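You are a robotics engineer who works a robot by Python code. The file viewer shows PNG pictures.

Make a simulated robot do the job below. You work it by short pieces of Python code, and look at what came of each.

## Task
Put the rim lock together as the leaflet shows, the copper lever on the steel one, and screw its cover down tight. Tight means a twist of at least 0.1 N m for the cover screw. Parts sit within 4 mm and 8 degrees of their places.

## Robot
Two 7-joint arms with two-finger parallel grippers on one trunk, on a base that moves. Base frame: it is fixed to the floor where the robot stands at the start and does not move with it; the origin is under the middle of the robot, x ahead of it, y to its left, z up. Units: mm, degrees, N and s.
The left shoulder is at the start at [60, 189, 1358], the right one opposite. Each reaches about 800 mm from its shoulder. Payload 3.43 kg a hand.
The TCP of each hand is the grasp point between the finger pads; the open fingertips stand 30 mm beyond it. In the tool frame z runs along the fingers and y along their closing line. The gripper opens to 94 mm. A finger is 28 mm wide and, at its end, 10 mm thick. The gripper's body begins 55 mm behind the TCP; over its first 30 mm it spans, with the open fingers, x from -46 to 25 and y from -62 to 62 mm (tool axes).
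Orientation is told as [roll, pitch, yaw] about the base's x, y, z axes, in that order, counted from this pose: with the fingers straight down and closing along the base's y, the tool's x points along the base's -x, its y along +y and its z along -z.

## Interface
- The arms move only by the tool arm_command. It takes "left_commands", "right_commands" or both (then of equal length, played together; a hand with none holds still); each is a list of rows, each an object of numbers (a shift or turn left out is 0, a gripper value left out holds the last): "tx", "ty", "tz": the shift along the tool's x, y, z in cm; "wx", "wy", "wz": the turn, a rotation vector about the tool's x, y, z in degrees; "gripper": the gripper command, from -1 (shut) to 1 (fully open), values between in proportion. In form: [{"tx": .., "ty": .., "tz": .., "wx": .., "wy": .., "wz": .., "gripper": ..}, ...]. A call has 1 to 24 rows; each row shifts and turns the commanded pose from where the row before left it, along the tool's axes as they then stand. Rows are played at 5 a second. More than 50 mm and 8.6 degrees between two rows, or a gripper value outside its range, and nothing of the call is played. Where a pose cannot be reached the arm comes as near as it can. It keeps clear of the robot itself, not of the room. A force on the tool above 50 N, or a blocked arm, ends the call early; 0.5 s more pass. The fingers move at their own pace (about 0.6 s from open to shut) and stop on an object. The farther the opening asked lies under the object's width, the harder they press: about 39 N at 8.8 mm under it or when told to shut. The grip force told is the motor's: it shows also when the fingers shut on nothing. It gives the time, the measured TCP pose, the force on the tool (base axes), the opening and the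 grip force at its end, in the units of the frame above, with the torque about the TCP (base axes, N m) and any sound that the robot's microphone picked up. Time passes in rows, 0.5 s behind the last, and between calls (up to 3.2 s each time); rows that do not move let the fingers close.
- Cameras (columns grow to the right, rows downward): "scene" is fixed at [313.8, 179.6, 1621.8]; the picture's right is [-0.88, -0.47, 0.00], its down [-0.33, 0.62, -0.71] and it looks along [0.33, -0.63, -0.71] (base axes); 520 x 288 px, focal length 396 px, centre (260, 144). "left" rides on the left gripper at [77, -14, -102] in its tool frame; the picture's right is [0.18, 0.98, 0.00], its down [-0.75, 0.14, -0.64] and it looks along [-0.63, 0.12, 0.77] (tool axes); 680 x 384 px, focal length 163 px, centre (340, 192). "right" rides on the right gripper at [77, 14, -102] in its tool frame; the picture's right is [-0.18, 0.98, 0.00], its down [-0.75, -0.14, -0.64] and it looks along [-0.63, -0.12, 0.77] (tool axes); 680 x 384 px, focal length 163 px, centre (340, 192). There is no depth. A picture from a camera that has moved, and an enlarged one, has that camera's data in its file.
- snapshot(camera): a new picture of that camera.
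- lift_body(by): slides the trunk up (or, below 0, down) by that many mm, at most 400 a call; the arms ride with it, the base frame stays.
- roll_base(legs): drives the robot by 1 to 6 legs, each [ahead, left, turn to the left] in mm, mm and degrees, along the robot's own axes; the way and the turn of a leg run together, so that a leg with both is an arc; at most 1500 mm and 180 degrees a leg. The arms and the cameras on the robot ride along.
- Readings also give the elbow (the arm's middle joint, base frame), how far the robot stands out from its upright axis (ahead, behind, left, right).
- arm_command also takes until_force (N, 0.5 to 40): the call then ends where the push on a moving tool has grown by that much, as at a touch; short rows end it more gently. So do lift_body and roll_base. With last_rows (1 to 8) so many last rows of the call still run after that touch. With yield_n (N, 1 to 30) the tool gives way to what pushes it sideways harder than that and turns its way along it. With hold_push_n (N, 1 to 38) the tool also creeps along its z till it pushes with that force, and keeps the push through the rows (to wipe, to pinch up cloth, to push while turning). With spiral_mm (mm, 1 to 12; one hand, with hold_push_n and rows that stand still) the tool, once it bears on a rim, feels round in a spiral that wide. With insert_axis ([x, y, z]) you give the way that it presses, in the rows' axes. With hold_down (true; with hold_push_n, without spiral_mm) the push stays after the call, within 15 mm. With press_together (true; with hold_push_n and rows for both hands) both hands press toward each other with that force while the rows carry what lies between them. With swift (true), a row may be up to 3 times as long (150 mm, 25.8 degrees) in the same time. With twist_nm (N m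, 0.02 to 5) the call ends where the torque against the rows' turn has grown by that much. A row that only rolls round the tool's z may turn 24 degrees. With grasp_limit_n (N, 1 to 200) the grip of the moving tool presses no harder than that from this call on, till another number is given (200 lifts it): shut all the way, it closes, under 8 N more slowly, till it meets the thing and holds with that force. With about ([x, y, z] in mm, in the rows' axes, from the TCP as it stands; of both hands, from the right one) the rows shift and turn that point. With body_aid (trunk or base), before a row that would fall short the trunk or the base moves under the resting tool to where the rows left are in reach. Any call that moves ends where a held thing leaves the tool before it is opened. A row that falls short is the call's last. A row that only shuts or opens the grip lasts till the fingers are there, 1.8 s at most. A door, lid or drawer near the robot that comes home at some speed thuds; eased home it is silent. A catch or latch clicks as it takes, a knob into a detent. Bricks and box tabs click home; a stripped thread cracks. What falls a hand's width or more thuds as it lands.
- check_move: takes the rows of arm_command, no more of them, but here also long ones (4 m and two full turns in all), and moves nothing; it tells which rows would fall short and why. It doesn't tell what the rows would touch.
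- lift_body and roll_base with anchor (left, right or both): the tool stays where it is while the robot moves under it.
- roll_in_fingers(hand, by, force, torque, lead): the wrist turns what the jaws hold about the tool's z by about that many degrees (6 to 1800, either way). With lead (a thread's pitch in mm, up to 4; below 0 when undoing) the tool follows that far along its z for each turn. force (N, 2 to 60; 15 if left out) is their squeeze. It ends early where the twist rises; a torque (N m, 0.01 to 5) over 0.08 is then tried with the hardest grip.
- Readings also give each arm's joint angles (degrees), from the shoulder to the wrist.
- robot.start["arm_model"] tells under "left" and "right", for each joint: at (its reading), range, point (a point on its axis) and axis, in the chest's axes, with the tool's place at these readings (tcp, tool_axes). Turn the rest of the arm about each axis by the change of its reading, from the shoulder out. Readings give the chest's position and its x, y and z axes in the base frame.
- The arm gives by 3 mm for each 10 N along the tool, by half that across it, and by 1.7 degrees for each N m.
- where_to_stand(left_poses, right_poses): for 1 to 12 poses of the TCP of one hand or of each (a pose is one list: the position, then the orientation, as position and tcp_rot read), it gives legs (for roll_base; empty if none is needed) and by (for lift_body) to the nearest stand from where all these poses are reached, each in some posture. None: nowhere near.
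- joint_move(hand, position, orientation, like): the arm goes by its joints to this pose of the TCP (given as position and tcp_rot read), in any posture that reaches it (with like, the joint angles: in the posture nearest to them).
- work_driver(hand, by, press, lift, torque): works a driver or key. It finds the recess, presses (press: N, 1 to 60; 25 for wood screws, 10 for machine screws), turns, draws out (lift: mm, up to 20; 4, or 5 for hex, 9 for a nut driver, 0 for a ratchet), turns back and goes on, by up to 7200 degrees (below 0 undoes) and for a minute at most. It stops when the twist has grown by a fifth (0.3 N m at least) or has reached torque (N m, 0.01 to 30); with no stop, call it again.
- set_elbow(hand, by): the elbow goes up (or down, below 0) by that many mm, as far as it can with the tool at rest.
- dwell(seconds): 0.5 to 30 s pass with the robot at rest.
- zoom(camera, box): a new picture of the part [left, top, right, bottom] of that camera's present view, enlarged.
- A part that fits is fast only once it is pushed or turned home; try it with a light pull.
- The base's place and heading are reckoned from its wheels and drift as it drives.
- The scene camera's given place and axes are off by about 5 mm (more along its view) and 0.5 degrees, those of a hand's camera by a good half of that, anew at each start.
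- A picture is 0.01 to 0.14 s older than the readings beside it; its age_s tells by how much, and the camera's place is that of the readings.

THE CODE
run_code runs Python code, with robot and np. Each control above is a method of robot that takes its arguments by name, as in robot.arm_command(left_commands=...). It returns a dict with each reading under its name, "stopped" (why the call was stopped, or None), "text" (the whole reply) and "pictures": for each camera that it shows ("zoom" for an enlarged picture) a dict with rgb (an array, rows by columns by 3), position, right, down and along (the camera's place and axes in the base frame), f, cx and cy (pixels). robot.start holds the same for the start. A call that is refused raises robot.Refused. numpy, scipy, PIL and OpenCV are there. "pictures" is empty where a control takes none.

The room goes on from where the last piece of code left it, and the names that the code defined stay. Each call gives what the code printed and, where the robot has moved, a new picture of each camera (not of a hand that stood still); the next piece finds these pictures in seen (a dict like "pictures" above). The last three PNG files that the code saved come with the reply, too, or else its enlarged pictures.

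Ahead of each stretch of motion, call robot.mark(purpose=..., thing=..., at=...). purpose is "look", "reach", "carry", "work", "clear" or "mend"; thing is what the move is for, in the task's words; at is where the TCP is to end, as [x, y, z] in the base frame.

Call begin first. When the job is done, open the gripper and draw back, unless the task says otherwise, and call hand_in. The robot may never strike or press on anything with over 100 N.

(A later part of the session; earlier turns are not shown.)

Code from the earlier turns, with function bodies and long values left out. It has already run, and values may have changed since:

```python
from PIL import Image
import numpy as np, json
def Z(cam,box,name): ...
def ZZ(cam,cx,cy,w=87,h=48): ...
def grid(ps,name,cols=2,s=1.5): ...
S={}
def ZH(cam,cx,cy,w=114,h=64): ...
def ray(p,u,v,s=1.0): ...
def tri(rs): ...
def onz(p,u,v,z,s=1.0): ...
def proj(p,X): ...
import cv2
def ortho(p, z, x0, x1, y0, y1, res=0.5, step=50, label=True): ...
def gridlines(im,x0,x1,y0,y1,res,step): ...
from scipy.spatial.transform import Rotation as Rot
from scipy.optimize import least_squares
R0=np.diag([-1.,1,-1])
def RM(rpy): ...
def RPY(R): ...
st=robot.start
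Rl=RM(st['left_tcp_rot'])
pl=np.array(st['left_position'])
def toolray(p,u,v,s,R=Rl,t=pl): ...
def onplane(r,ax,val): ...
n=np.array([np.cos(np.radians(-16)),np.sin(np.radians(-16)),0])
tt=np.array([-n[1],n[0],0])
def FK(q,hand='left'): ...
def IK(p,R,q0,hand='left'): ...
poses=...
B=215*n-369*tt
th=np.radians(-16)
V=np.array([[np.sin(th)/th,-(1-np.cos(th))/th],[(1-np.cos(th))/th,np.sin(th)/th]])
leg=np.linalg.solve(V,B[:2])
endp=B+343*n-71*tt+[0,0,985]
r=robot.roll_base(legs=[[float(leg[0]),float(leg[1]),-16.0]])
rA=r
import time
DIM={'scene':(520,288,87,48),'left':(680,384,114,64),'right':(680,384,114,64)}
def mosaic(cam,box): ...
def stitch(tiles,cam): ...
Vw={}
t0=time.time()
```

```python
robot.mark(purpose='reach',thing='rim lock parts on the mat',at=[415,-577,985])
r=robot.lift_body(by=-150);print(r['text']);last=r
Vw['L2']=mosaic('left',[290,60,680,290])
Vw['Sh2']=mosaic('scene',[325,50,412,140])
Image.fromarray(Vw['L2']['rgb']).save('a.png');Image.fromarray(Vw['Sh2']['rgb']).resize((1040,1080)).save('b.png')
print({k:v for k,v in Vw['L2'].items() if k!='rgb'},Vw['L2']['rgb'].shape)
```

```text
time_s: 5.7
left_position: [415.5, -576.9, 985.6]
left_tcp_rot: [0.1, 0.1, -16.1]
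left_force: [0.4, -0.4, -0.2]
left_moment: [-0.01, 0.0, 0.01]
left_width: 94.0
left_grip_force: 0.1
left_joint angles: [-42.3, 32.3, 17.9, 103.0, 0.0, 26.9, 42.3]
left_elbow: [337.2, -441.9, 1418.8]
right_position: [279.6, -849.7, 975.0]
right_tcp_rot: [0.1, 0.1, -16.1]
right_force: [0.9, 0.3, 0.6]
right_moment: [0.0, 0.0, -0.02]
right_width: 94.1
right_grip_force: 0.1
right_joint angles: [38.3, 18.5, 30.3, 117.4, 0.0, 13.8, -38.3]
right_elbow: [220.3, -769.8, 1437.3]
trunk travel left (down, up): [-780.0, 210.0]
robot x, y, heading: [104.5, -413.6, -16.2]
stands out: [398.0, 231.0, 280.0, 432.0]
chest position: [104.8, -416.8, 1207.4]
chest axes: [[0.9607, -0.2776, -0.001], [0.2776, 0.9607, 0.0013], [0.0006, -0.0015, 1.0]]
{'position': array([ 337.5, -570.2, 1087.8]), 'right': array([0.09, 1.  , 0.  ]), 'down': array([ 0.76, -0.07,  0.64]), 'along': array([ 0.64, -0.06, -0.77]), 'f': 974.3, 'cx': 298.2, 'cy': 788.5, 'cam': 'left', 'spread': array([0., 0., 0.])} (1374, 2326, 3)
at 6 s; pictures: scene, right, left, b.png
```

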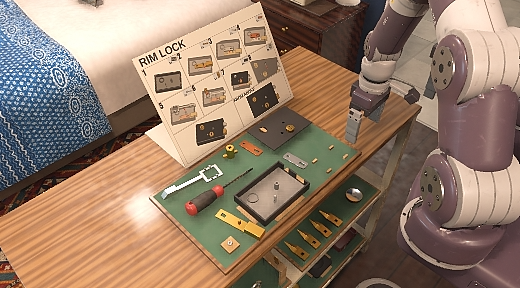

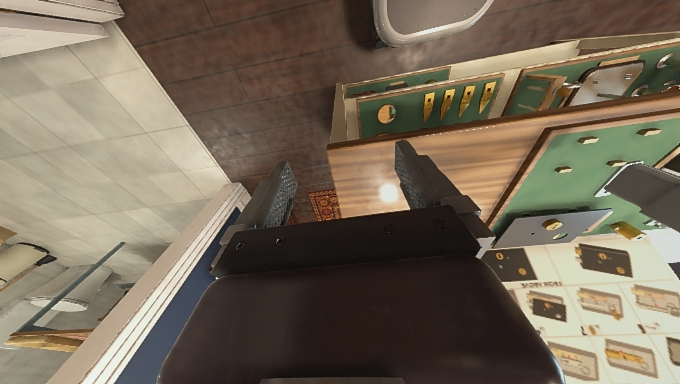

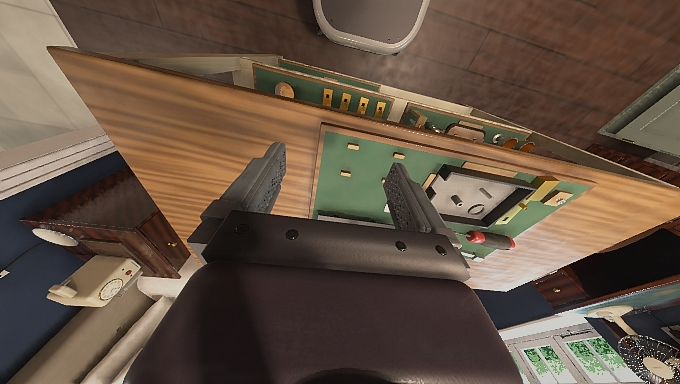

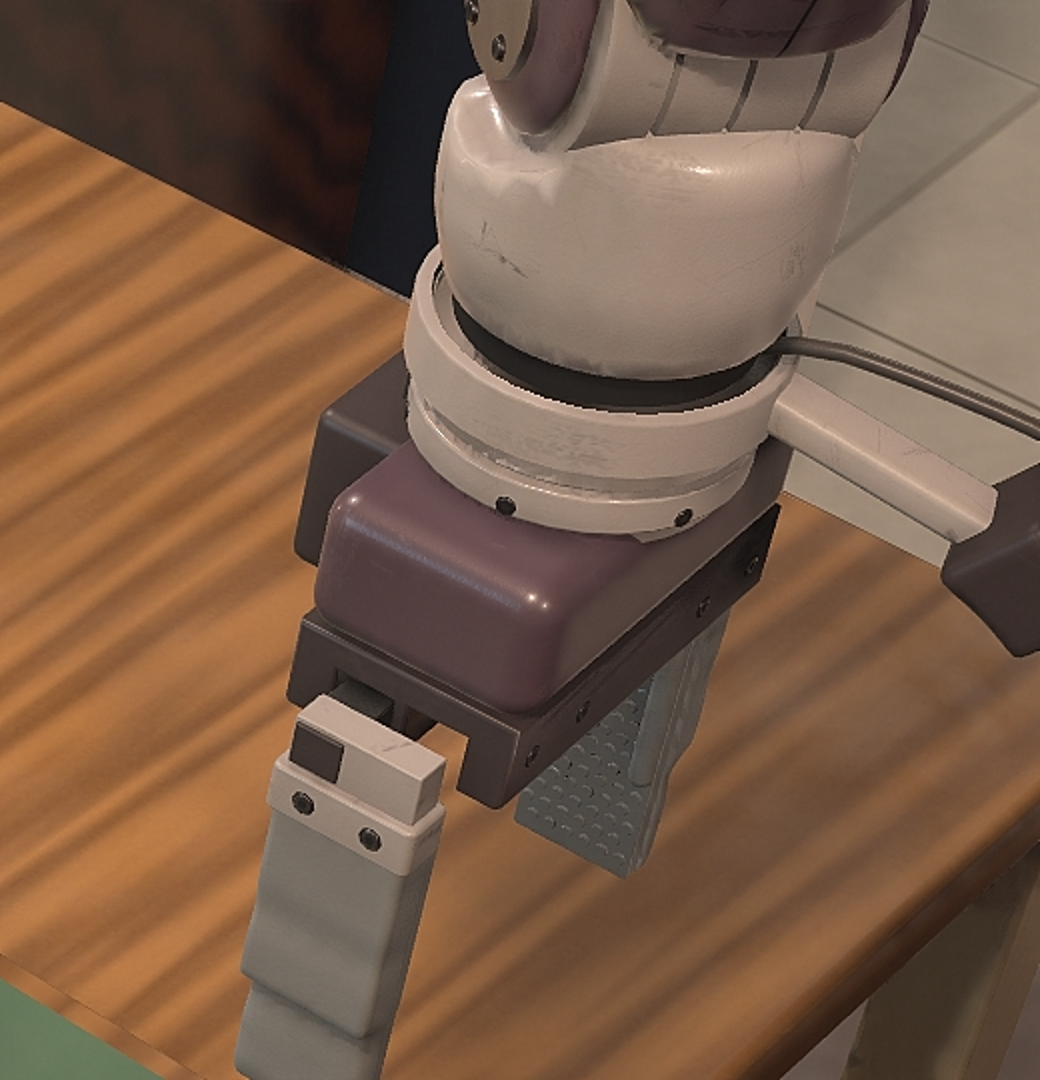

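```python
from scipy.spatial.transform import Slerp
from scipy.ndimage import gaussian_filter1d
def meas(r=None):
    r=r or last;return np.array(r['left_position'],float),RM(r['left_tcp_rot'])
def G(w): return float(np.clip(w/47.0-1,-1,1))
def brief(r):
    print('t',r['time_s'],'stop',r['stopped'],'p',r['left_position'],'rot',r['left_tcp_rot'],'F',r['left_force'],'M',r['left_moment'],'w',r['left_width'],'gf',r['left_grip_force'],'q',r['left_joint angles'],'chest',r['chest position'])
    ex={k:v for k,v in r.items() if k not in st and k!='pictures'}
    if ex: print('   extra',ex)
def torows(p,R,poses,grips=None):
    rows=[]
    for i,(q,Q) in enumerate(poses):
        d=R.T@(q-p)/10;w=np.degrees(Rot.from_matrix(R.T@Q).as_rotvec())
        row=dict(zip(('tx','ty','tz','wx','wy','wz'),[round(float(v),4) for v in np.r_[d,w]]))
        if grips is not None and grips[i] is not None: row['gripper']=round(float(grips[i]),4)
        rows.append(row);p,R=q,Q
    return rows
def plan(p,R,wps,vmax=35,wmax=8.0,rnd=0.35,nmin=3):
    # wps: list of (pos, R); rounded corners, eased ends
    ps=[p]+[np.array(w[0],float) for w in wps];Rs=[R]+[w[1] for w in wps]
    T=[0]
    for i in range(1,len(ps)):
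        a=np.degrees(np.linalg.norm(Rot.from_matrix(Rs[i-1].T@Rs[i]).as_rotvec()))
        v=wps[i-1][2] if len(wps[i-1])>2 else vmax
        T.append(T[-1]+max(np.linalg.norm(ps[i]-ps[i-1])/v,a/wmax,1e-3))
    ts=np.linspace(0,T[-1],801);Pp=np.stack([np.interp(ts,T,[q[k] for q in ps]) for k in range(3)],1)
    if len(wps)>1:
        ext=np.r_[2*Pp[0]-Pp[:0:-1],Pp,2*Pp[-1]-Pp[-2::-1]]
        Pp=gaussian_filter1d(ext,rnd/T[-1]*800,axis=0)[800:1601]
    sl=Slerp(T,Rot.from_matrix(np.array(Rs)))
    N=max(nmin,int(np.ceil(T[-1]+2.2)))
    v=np.ones(N);v[0]=0.35;v[-1]=0.2
    if N>=4: v[1]=0.75;v[-2]=0.6
    s=np.clip(np.cumsum(v)/v.sum()*T[-1],0,T[-1])
    return [(np.array([np.interp(x,ts,Pp[:,k]) for k in range(3)]),sl(x).as_matrix()) for x in s]
cmd=list(meas());gcmd=1.0
def go(wps,w=None,wspan=(0,1),dry=False,vmax=35,wmax=8.0,nmin=3,tail=None,**kw):
    global last,cmd,gcmd
    poses=plan(cmd[0],cmd[1],wps,vmax,wmax,nmin=nmin);N=len(poses);gr=None
    if w is not None:
        gr=[G(w) if (i+1)/N>wspan[0] else None for i in range(N)]
    rows=torows(cmd[0],cmd[1],poses,gr)+(tail or [])
    if dry:
        for q,Q in poses: print(q,RPY(Q))
        if len(rows)<=24: print(robot.check_move(left_commands=rows)['text'])
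        return
    for i in range(0,len(rows),24):
        last=robot.arm_command(left_commands=rows[i:i+24],**kw);brief(last)
        if last['stopped']: cmd=list(meas());return last
    cmd=[poses[-1][0],poses[-1][1]]
    print('   rows',len(rows),'cmd',cmd[0],RPY(cmd[1]),'meas-cmd',meas()[0]-cmd[0])
    return last
def Y(y): return RM([0,0,y])
def mark(purpose,thing,at): robot.mark(purpose=purpose,thing=thing,at=[round(float(v),1) for v in at])
mark('reach','brass bolt',[562,-249,890])
go([([556,-251,950],Y(-2))],w=42)
Vw['L3']=mosaic('left',[100,90,420,235])
Vw['Sh3']=mosaic('scene',[200,140,290,245])
Image.fromarray(Vw['L3']['rgb']).save('a.png');Image.fromarray(Vw['Sh3']['rgb']).save('b.png')
```

```text
t 9.0 stop None p [554.8, -249.8, 950.2] rot [0.0, 0.1, -1.9] F [0.1, 0.0, -0.8] M [-0.02, -0.01, -0.02] w 41.9 gf 0.0 q [16.2, 30.7, 24.9, 108.5, 0.4, 15.8, -2.5] chest [105.1, -415.9, 1208.2]
   extra {"left joints allow a turn about the tool's z of": [170.0, -170.0]}
   rows 13 cmd [ 556. -251.  950.] [ 0.  0. -2.] meas-cmd [-1.2  1.2  0.2]
at 9 s; pictures: scene, left, a.png, b.png
```

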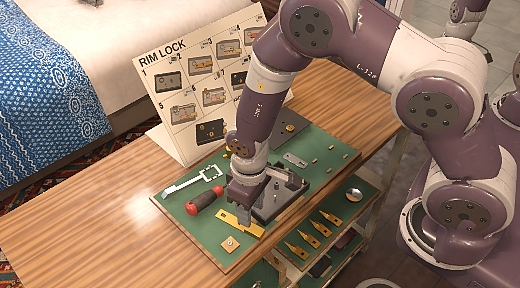

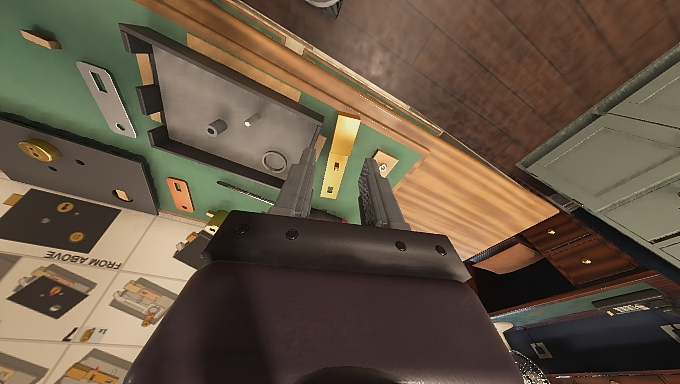

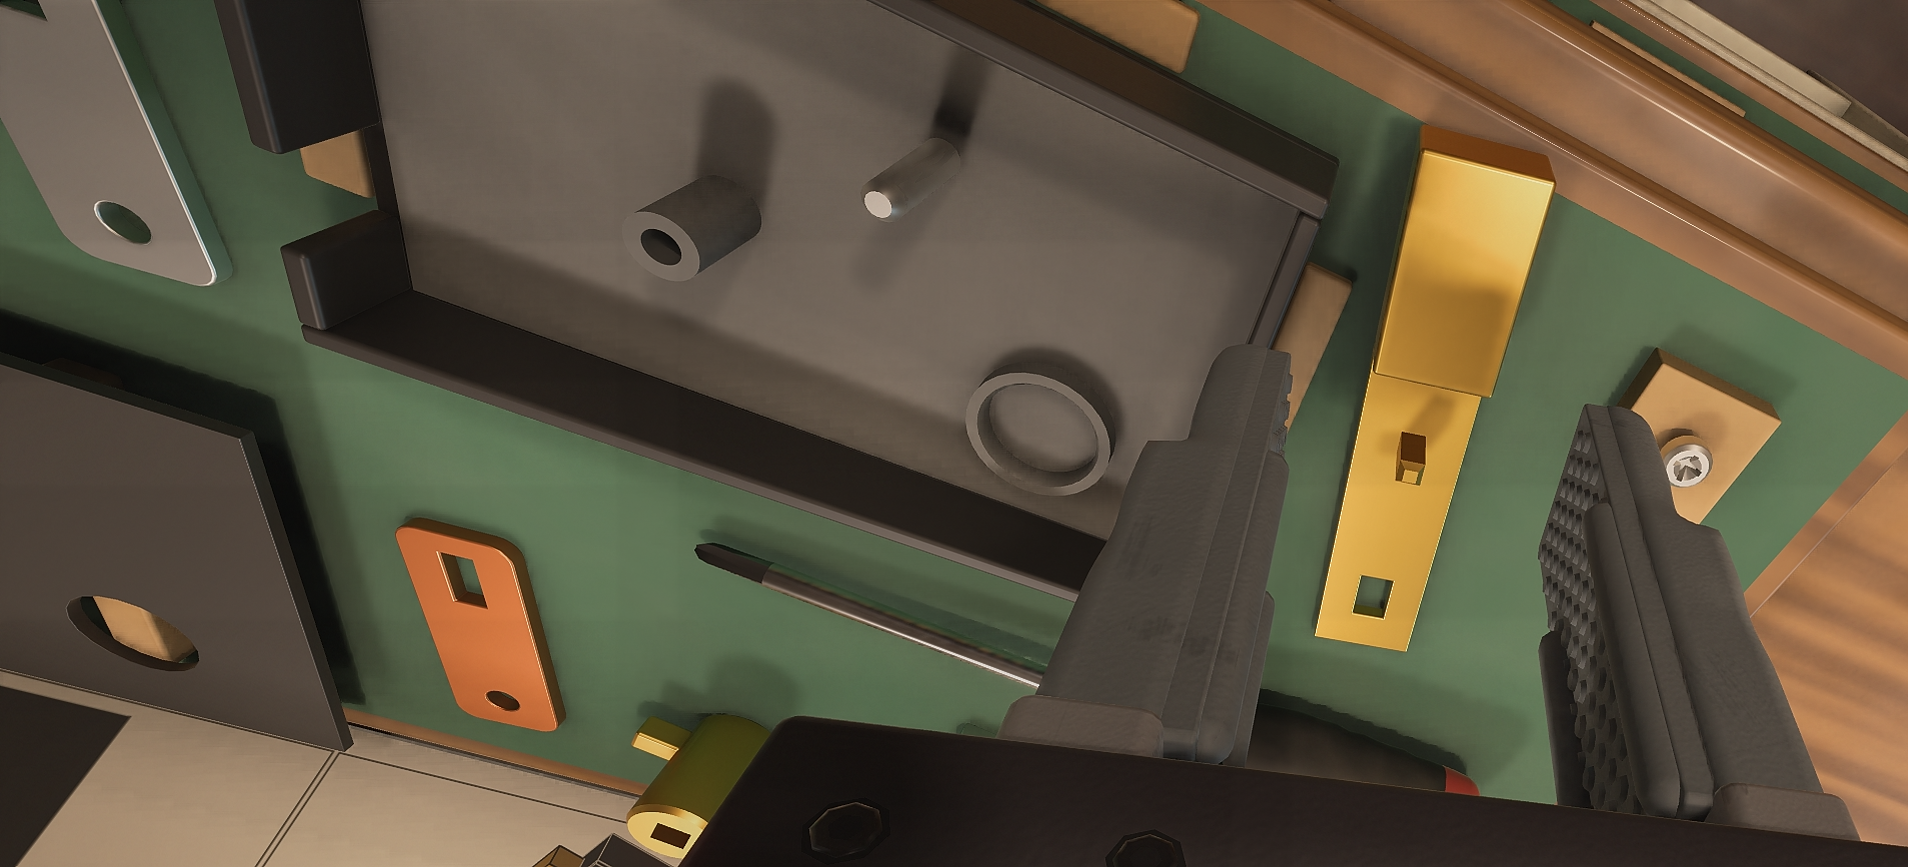

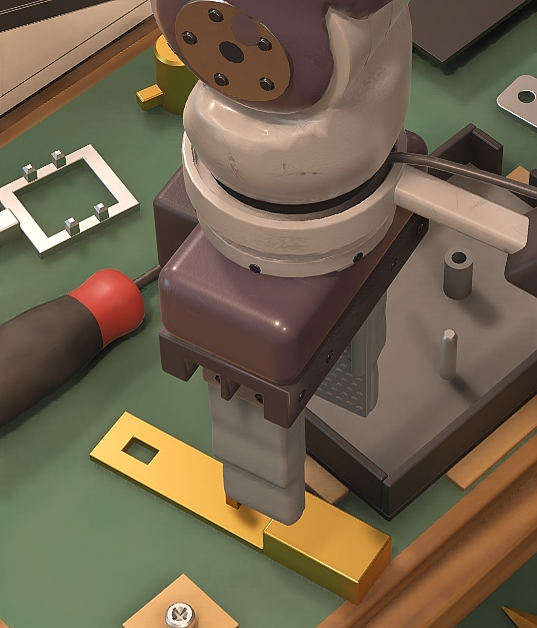

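```python
Vw['L3b']=mosaic('left',[10,15,230,180])
def crop(v,box,s,name=None):
    im=Image.fromarray(Vw[v]['rgb'] if isinstance(v,str) else v).crop(box);im=im.resize((int(im.width*s),int(im.height*s)),Image.LANCZOS)
    if name: im.save(name)
    return im
crop('L2',(0,300,1900,1200),1,'a.png');Image.fromarray(Vw['L0']['rgb']).save('b.png');Image.fromarray(Vw['L3b']['rgb']).save('c.png')
```

```text
at 9 s; pictures: a.png, b.png, c.png
```

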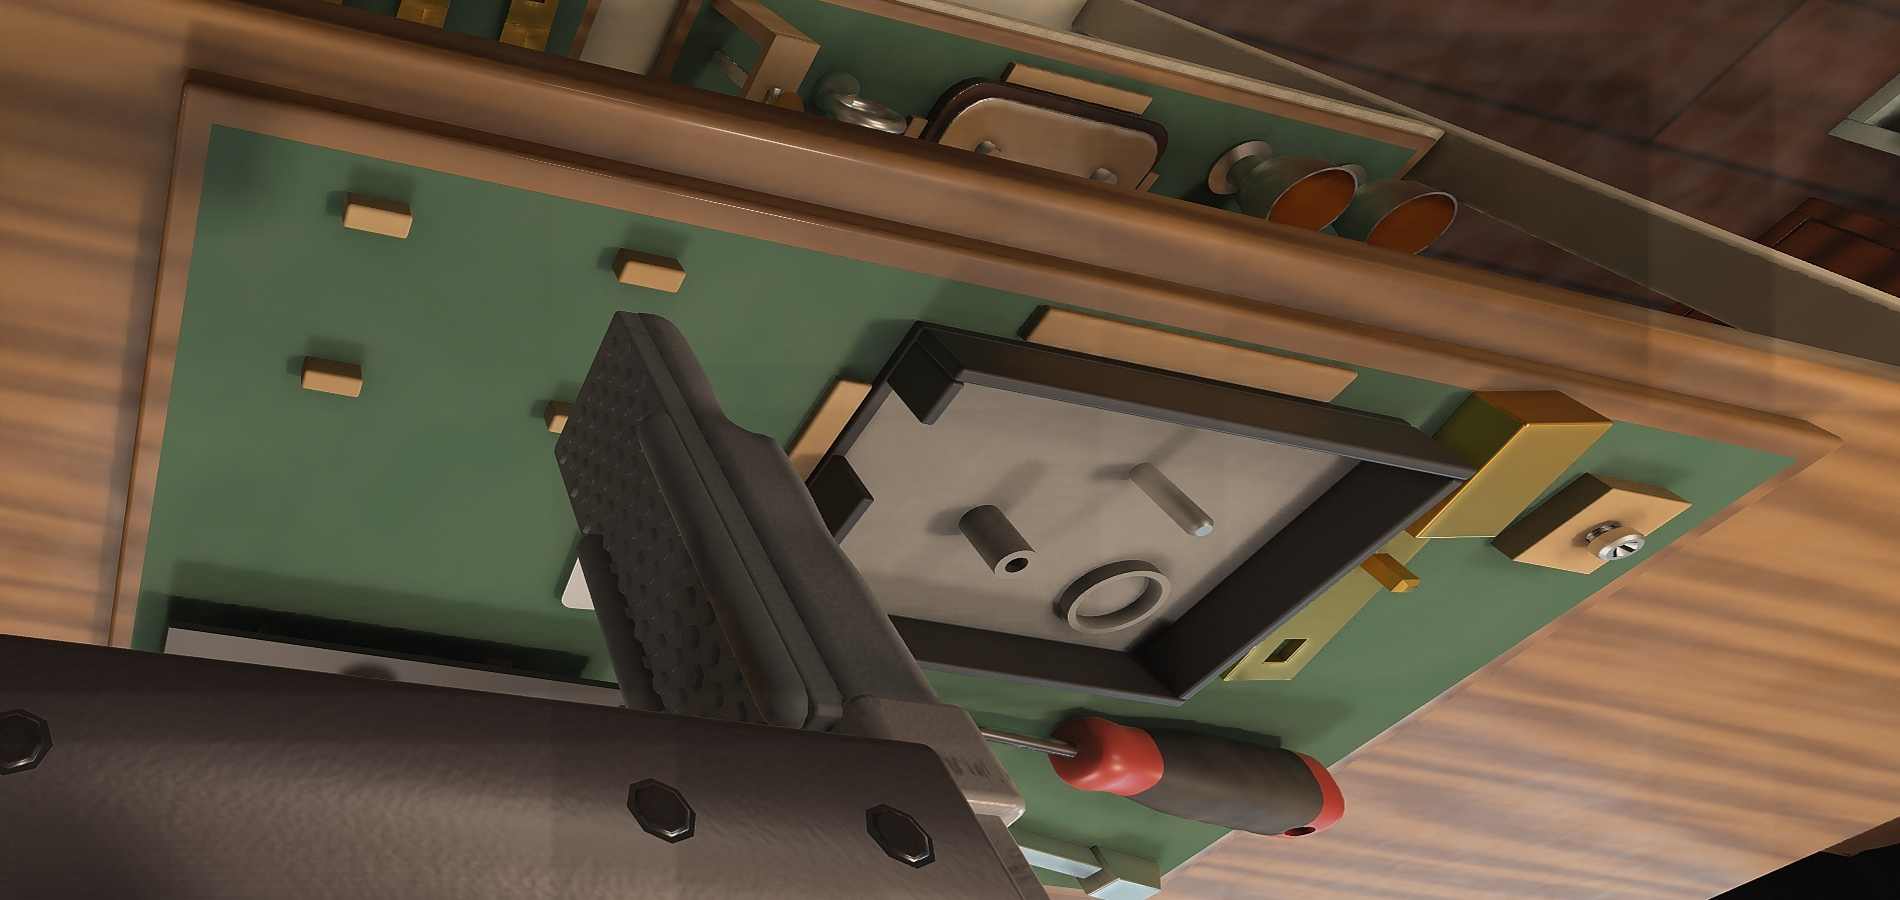

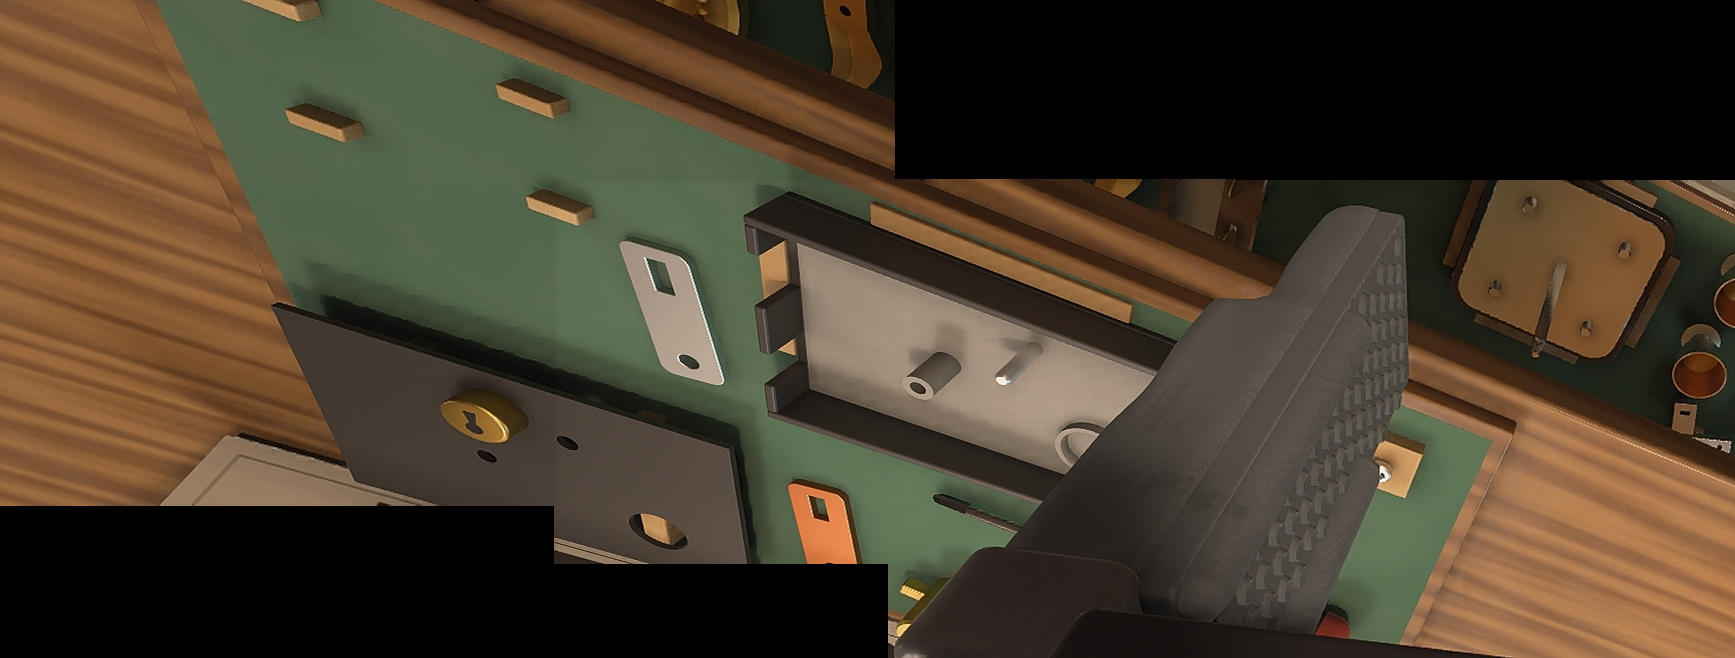

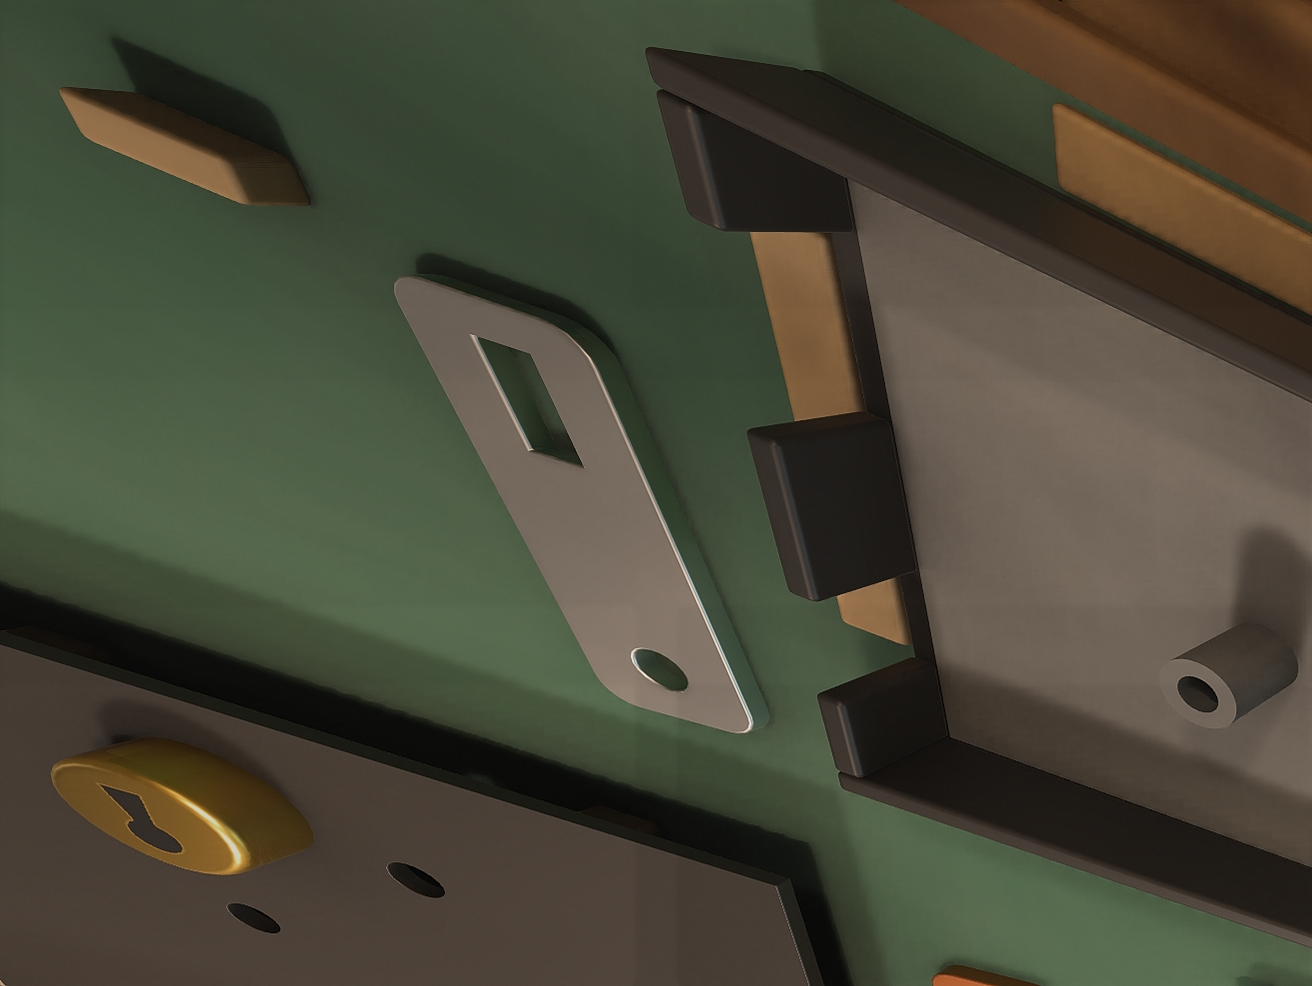

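```python
np.set_printoptions(precision=4,suppress=True,linewidth=160)
def camRT(p):
    M=np.stack([p['right'],p['down'],p['along']],1);U,_,Vt=np.linalg.svd(M);return np.array(p['position'],float),U@Vt
for rr in [st,rA,last]:
    if 'left' in rr['pictures']:
        c,C=camRT(rr['pictures']['left']);p,R=meas(rr);print(c,R.T@(c-p),(R.T@C).T.ravel())
for k in ['L0','L1','L2','L3','L3b']: print(k,Vw[k]['position'],Vw[k]['spread'],Vw[k]['right'],Vw[k]['along'])
print(seen['left']['position'])
print(robot.snapshot(camera='left').keys())
```

```text
[ 264.8  -85.3 1238.7] [  78.705   -13.963  -103.3628] [ 0.1834  0.983  -0.0015 -0.7539  0.1397 -0.642  -0.6309  0.1188  0.7667]
L0 [ 264.8  -85.3 1238.7] [0. 0. 0.] [-0.1851  0.9827  0.0018] [ 0.6294  0.1199 -0.7678]
L1 [ 336.4 -570.  1237.6] [0. 0. 0.] [0.0971 0.9953 0.0012] [ 0.6377 -0.0613 -0.7679]
L2 [ 337.5 -570.2 1087.8] [0. 0. 0.] [0.0942 0.9956 0.0011] [ 0.6382 -0.0594 -0.7676]
L3 [ 476.6 -262.7 1052.1] [0. 0. 0.] [-0.1479  0.989  -0.0022] [ 0.635   0.0933 -0.7669]
L3b [ 476.6 -262.7 1052.1] [0. 0. 0.] [-0.1479  0.989  -0.0022] [ 0.635   0.0933 -0.7669]
[ 476.6 -262.7 1052.1]
dict_keys(['stopped', 'text', 'taken', 'pictures'])
at 9 s; pictures: none, as the robot has not moved
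```

```python
np.set_printoptions(precision=2,suppress=True,linewidth=160)
EC=np.array([[0.1838,0.983,0.0],[-0.7535,0.141,-0.642],[-0.631,0.118,0.7667]]).T
U,_,Vt=np.linalg.svd(EC);EC=U@Vt;Ec=np.array([77.0,-14.4,-102.2])
OBS={
'S0':dict(post=(787.5,496.5),pin=(778,572),ring=(644.5,579.5),sth=(856,336),cuh=(593.5,261),cvA=(771.5,301),cvB=(997,133.5),cvC=(834.5,34.5),cvD=(608,188),cvs=(827,135),cvp=(819.5,197.5),cvf=(705.5,178.5),
  mNR=(1274.5,312),mNL=(484,1009),mFL=(46,578),bt1=(454,651.5),bt2=(418.5,693.5),bh1=(625.5,727.5),bh2=(592,772),bh3=(686,822),bh4=(719.5,776),bs=(469,690),stump=(564,720.5),scr=(508,852.5),blk1=(512,813.5),blk2=(568,864.5),blk3=(508,917),blk4=(451.5,864.5),fol=(508,284.5),flFR=(799.5,402)),
'L0':dict(post=(918,388),pin=(1002.5,380.5),sth=(688,361),cvA=(730,449.5),cvB=(272,307),cvs=(487,456),cvp=(567.5,442.5),cvf=(658,531),mNL=(1492,439),blk3=(1423,454),blk4=(1407,497),flFR=(810,389)),
'L1':dict(post=(659.5,380),pin=(781.5,344.5),ring=(750,427.5),sth=(372,419),cuh=(384,622),cvA=(392.5,501),cvB=(55,443),cvs=(157.5,561.5),cvp=(241,530),cvf=(271,610),mNR=(92,46),mNL=(1221,309),bt1=(845.5,504),bt2=(895,503.5),bh1=(948,364.5),bh2=(1004,363.5),bh3=(1061,267.5),bh4=(1001,267.5),bs=(886,476),stump=(952,406),scr=(1100,374),blk1=(1032,390),blk2=(1088,327),blk3=(1147.5,341),blk4=(1090,403)),
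'L2':dict(post=(1016,864.5),pin=(1204,829),ring=(1118.5,901),mNR=(212.5,423),mNL=(1797,757.5),bt1=(1228,980),bt2=(1295,979),bh1=(1418,838),bh2=(1499,836),bh3=(1612,722.5),bh4=(1526,723.5),bs=(1286,950.5),stump=(1409,885),scr=(1626,846),blk1=(1514,861),blk2=(1615,788),blk3=(1691,804),blk4=(1589,873)),
'L3':dict(post=(661,246),pin=(878,204),ring=(1039,435),sth=(123,222),cuh=(502,701),cvA=(240,439),cvD=(345,752),cvf=(134,633.5),bt1=(1315.5,636),bt2=(1407,651),bh1=(1376,372),bh2=(1492,397),bh3=(1555,182),bh4=(1422,149),bs=(1373,597),stump=(1411,477),scr=(1688,467),blk2=(1664,362),blk3=(1781,421),flFR=(413,290)),
'L3b':dict(cvs=(254,918),cvp=(416,880)),
'R1':dict(post=(900.5,275.5),pin=(1119,181),ring=(1000,289),sth=(440.5,432),cuh=(417,639.5),cvA=(477,513),cvB=(74,561),cvs=(168.5,647.5),cvf=(295,662),mNR=(160,170),fol=(623,654),bt1=(1136,334),bt2=(1217,313),bs=(1207,283)),
}
POSEOF={'L3b':'L3','Sh1':'S0','Sh2':'S0','Sh3':'S0'}
TCPR={'L0':meas(st),'L1':meas(rA),'L2':(np.array([415.5,-576.9,985.6]),RM([0.1,0.1,-16.1])),'L3':meas(last)}
# finger tip corners: (view, pose id, sx, sy, opening, u, v)
FOBS=[('L0','L0',1,-1,94,1403,215),('L0','L0',-1,-1,94,1409,383),('L2','L2',1,1,94,619,611),('L2','L2',-1,1,94,554,753),
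('L3','L3',1,1,41.9,1585,404),('L3','L3',-1,1,41.9,1539,553),('L3','L3',1,-1,41.9,1289,352),
('Sh2','L2',1,-1,94,628/2,879*Vw['Sh2']['rgb'].shape[0]/1080),('Sh2','L2',-1,-1,94,515/2,821*Vw['Sh2']['rgb'].shape[0]/1080),('Sh3','L3',1,-1,41.9,366,417)]
def rv(v): return Rot.from_rotvec(np.radians(v)).as_matrix()
def pj(view,c,C,X):
    v=Vw[view];q=(np.asarray(X,float)-c)@C
    return np.stack([v['cx']+v['f']*q[...,0]/q[...,2],v['cy']+v['f']*q[...,1]/q[...,2]],-1)
class Pack:
    def __init__(s,d): s.k=list(d);s.sh=[np.size(d[k]) for k in s.k];s.x=np.concatenate([np.ravel(d[k]) for k in s.k]).astype(float);s.o=np.r_[0,np.cumsum(s.sh)]
    def un(s,x): return {k:x[s.o[i]:s.o[i+1]] for i,k in enumerate(s.k)}
names=sorted({k for o in OBS.values() for k in o})
d={}
for k in names:
    rs=[ray(Vw[v],*o[k]) for v,o in OBS.items() if k in o]
    d['p'+k]=tri(rs)[0] if len(rs)>1 else onz(Vw['S0'],*OBS['S0'][k],855)
d['he']=np.zeros(6);d['S0']=np.zeros(6);d['R1']=np.zeros(6);d['fg']=np.array([14.,0,30]);d['zm']=np.array([855.])
for k in TCPR: d[k]=np.zeros(6)
def toolpose(D,k):
    p,R=TCPR[k];return p+D[k][:3],rv(D[k][3:])@R
def campose(D,view):
    k=POSEOF.get(view,view)
    if k in TCPR:
        p,R=toolpose(D,k);return p+R@(Ec+D['he'][:3]),R@rv(D['he'][3:])@EC
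    c,C=camRT(Vw[k]);return c+D[k][:3],rv(D[k][3:])@C
def priors(D):
    out=[D['he'][:3]/3,D['he'][3:]/0.4,D['S0'][:3]/10,D['S0'][3:]/0.7,D['R1'][:3]/4,D['R1'][3:]/0.4,(D['fg']-[14,0,30])/[0.5,0.7,0.5]]
    for k in TCPR:
        s=10 if k=='L0' else 1;sc=np.array([s,s,1]);sr=np.array([1,1,s/2 if s>1 else 1])
        out+= [D[k][:3]/0.5/sc,D[k][3:]/0.1/sr]
        c,C=camRT(Vw[k]);p,R=toolpose(D,k)
        out+=[(p+R@Ec-c)/0.5/sc,np.degrees(Rot.from_matrix(R@EC@C.T).as_rotvec())/0.1/sr]
    return out
def resid(x,verbose=False):
    D=pk.un(x);out=[]
    for v,o in OBS.items():
        c,C=campose(D,v);e=pj(v,c,C,np.array([D['p'+k] for k in o]))-np.array(list(o.values()));out.append(e.ravel()/0.8)
        if verbose: print(v,'rms',np.sqrt((e**2).mean()).round(2),{k:x.round(1) for k,x in zip(o,e) if np.abs(x).max()>1.5})
    for v,k,sx,sy,w,u,vv in FOBS:
        p,R=toolpose(D,k);c,C=campose(D,v);e=pj(v,c,C,p+R@np.array([sx*D['fg'][0],sy*(w/2+D['fg'][1]),D['fg'][2]]))-[u,vv];out.append(e/2)
        if verbose: print('finger',v,e)
    out.append(np.array([D['p'+k][2]-D['zm'][0] for k in('mNR','mNL','mFL')])/0.2)
    return np.concatenate(out+priors(D))
pk=Pack(d);sol=least_squares(resid,pk.x,loss='soft_l1');D=pk.un(sol.x);resid(sol.x,True)
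sd=pk.un(np.sqrt(np.diag(np.linalg.inv(sol.jac.T@sol.jac))))
for k in D: print(k,D[k],sd[k])
```

```text
S0 rms 0.53 {'stump': array([-0.4,  1.7]), 'blk3': array([-1.5, -0.4])}
L0 rms 0.48 {}
L1 rms 0.59 {'bt1': array([ 1.6, -0.4])}
L2 rms 0.97 {'bt2': array([-4.3,  0. ]), 'stump': array([0.2, 2.1]), 'scr': array([-0.5,  2. ])}
L3 rms 0.53 {'stump': array([-0.4, -2.8])}
L3b rms 0.09 {}
R1 rms 0.57 {}
finger L0 [-0.31 -0.11]
finger L0 [-1.23 -1.45]
finger L2 [-0.43 -0.25]
finger L2 [-0.12  0.95]
finger L3 [ 1.   -0.57]
finger L3 [-0.79 -0.51]
finger L3 [2.3  1.13]
finger Sh2 [-0.84 -0.27]
finger Sh2 [-1.33 -1.31]
finger Sh3 [0.46 0.22]
pbh1 [ 562.09 -258.96  877.35] [0.75 0.66 1.06]
pbh2 [ 563.72 -235.96  877.6 ] [0.77 0.7  1.07]
pbh3 [ 523.16 -233.01  876.73] [0.73 0.68 1.06]
pbh4 [ 521.21 -256.01  876.85] [0.71 0.63 1.05]
pblk1 [ 583.77 -211.14  869.66] [0.83 0.77 1.09]
pblk2 [ 555.19 -202.31  869.49] [0.79 0.75 1.07]
pblk3 [ 564.4  -174.22  869.19] [0.82 0.8  1.09]
pblk4 [ 592.63 -182.86  869.34] [0.86 0.82 1.09]
pbs [ 627.22 -252.73  865.61] [0.85 0.73 1.09]
pbt1 [ 641.45 -265.47  866.27] [0.87 0.75 1.12]
pbt2 [ 643.92 -242.29  865.55] [0.9  0.77 1.12]
pcuh [ 697.48 -479.03  866.01] [0.96 0.6  1.21]
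pcvA [ 609.96 -482.17  878.46] [0.8  0.51 1.1 ]
pcvB [ 563.27 -630.59  878.19] [0.87 0.52 1.14]
pcvC [ 651.18 -635.57  901.69] [15351520.36 36819393.66 32651022.18]
pcvD [ 707.78 -512.15  879.4 ] [1.24 1.1  1.41]
pcvf [ 670.97 -539.03  878.63] [0.94 0.57 1.18]
pcvp [ 618.91 -551.87  878.64] [0.87 0.57 1.15]
pcvs [ 633.99 -592.27  878.64] [0.92 0.55 1.17]
pflFR [ 577.76 -443.58  867.09] [1.03 1.28 1.61]
pfol [ 708.44 -423.88  895.42] [0.98 0.68 1.2 ]
pmFL [ 808.16 -223.39  861.33] [1.54 1.11 1.09]
pmNL [ 556.13 -143.71  861.37] [0.85 0.84 1.08]
pmNR [ 413.88 -594.9   861.3 ] [0.69 0.43 1.07]
ppin [ 538.17 -339.86  891.47] [0.67 0.53 1.02]
ppost [ 553.11 -380.27  885.53] [0.69 0.5  1.03]
pring [ 590.13 -326.89  870.64] [0.75 0.59 1.06]
pscr [ 573.92 -192.72  876.48] [0.82 0.79 1.1 ]
psth [ 572.64 -491.48  865.57] [0.77 0.47 1.08]
pstump [ 583.22 -249.36  878.2 ] [0.83 0.69 1.1 ]
he [ 1.13  0.64  2.19 -0.16 -0.13  0.  ] [0.6  0.25 0.94 0.06 0.15 0.1 ]
S0 [-1.88 -1.47  1.47 -0.06  0.06 -0.64] [2.9  1.82 2.88 0.14 0.18 0.11]
R1 [ 0.47 -4.35 -0.49  0.16  0.05  0.08] [1.24 1.02 1.6  0.09 0.18 0.1 ]
fg [13.99  0.86 29.95] [0.16 0.29 0.5 ]
zm [861.33] [1.07]
L0 [ 0.89  1.06  0.37  0.08  0.   -0.29] [1.26 0.95 0.55 0.06 0.07 0.08]
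L1 [-0.26 -0.43  0.05 -0.02  0.02 -0.02] [0.37 0.34 0.32 0.05 0.06 0.05]
L2 [-0.11 -0.07  0.19 -0.01 -0.02  0.07] [0.31 0.33 0.33 0.06 0.06 0.05]
L3 [-0.38 -0.71 -0.39 -0.1  -0.06 -0.06] [0.47 0.62 0.34 0.06 0.07 0.06]
at 9 s; pictures: none, as the robot has not moved
```

```python
def CV(view,Dd=None):
    c,C=campose(Dd or D,view);v=dict(Vw[view]);v.update(position=c,right=C[:,0],down=C[:,1],along=C[:,2]);return v
def frame(x,y,a):
    return np.array([x,y,0.]),Rot.from_euler('z',a,degrees=True).as_matrix()
def orthoF(p,F,z,u0,u1,v0,v1,res=0.15,step=10,gain=1.0):
    us=np.arange(u0,u1,res)+res/2;vs=np.arange(v1,v0,-res)-res/2
    Uu,Vv=np.meshgrid(us,vs);X=np.stack([Uu,Vv,np.full_like(Uu,z)],-1)@F[1].T+F[0]
    uv=proj(p,X);im=cv2.remap(p['rgb'],(uv[...,0]-0.5).astype(np.float32),(uv[...,1]-0.5).astype(np.float32),cv2.INTER_CUBIC)
    im=np.ascontiguousarray(np.clip(im*gain,0,255).astype(np.uint8));ov=im.copy()
    for u in np.arange(np.ceil(u0/step)*step,u1,step): c=int((u-u0)/res);cv2.line(ov,(c,0),(c,im.shape[0]),(0,255,255),1)
    for v in np.arange(np.ceil(v0/step)*step,v1,step): r_=int((v1-v)/res);cv2.line(ov,(0,r_),(im.shape[1],r_),(0,255,255),1)
    im=cv2.addWeighted(im,0.75,ov,0.25,0)
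    for u in np.arange(np.ceil(u0/step)*step,u1,step): cv2.putText(im,'%d'%u,(int((u-u0)/res)+2,12),0,0.4,(255,255,0),1)
    for v in np.arange(np.ceil(v0/step)*step,v1,step): cv2.putText(im,'%d'%v,(2,int((v1-v)/res)-2),0,0.4,(255,255,0),1)
    return im
def vst(ims,name):
    w=max(i.shape[1] for i in ims);Image.fromarray(np.vstack([np.pad(i,((0,4),(0,w-i.shape[1]),(0,0))) for i in ims])).save(name)
def hst(ims):
    h=max(i.shape[0] for i in ims);return np.hstack([np.pad(i,((0,h-i.shape[0]),(0,4),(0,0))) for i in ims])
e=D['pmNR']-D['pmNL'];ang=np.degrees(np.arctan2(e[1],e[0]));print(ang)
e=D['pcvB']-D['pcvA'];print(np.degrees(np.arctan2(e[1],e[0])),np.linalg.norm(e),np.linalg.norm(D['pcvD']-D['pcvA']))
FC=frame(*D['ppost'][:2],ang)
for k in ['pin','ring','flFR']: print(k,FC[1].T@(D['p'+k]-FC[0])-[0,0,D['zm'][0]])
FV=frame(*D['pcvs'][:2],ang)
for k in ['cvp','cvf','cvA','cvB','cvD']: print(k,FV[1].T@(D['p'+k]-FV[0])-[0,0,D['zm'][0]])
vst([orthoF(CV('S0'),FC,885.5,-100,80,-60,65,gain=1.5),orthoF(CV('S0'),FC,865.8,-100,80,-60,65,gain=1.5)],'a.png')
vst([orthoF(CV('L1'),FC,885.5,-100,80,-60,65,gain=1.8),hst([orthoF(CV('L3b'),FC,885.5,-10,80,-60,65,gain=2),orthoF(CV('L3b'),FC,865.8,-10,80,-60,65,gain=2)])],'b.png')
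src=np.float32([(414,995-720),(787,765-720),(903,1075-720),(542,1313-720)])
Hm=cv2.getPerspectiveTransform(src,np.float32([(0,102),(156,102),(156,0),(0,0)]))
pts={'fol':(537,1026),'screw':(707,992),'pin':(658,1122),'boss':(724,1111),'l1':(842,806),'l2':(860,856),'b1':(889,932),'b2':(915,1003),'sq1':(524,1018),'sq2':(541,1007),'sq3':(552,1034),'sq4':(535,1045)}
for k,(a,b) in pts.items(): print(k,cv2.perspectiveTransform(np.float32([[[a,b-720]]]),Hm)[0,0])
```

```text
-107.49836652773105
-107.46492286436958 155.5853839566045 102.30403654097523
pin [-34.04 -26.41  30.14]
ring [-62.04  19.25   9.3 ]
flFR [52.97 42.54  5.76]
cvp [-34.   -26.53  17.31]
cvf [-61.89  19.26  17.3 ]
cvA [-97.78 -56.02  17.12]
cvB [ 57.8  -55.92  16.86]
cvD [-98.61  46.28  18.06]
fol [36.1  74.68]
screw [97.99 55.67]
pin [64.   29.93]
boss [88.04 21.6 ]
l1 [170.13  82.21]
l2 [169.92  65.95]
b1 [170.19  40.78]
b2 [170.05  17.24]
sq1 [32.85 78.81]
sq2 [39.91 78.91]
sq3 [40.02 70.21]
sq4 [32.95 70.14]
at 9 s; pictures: a.png, b.png
```

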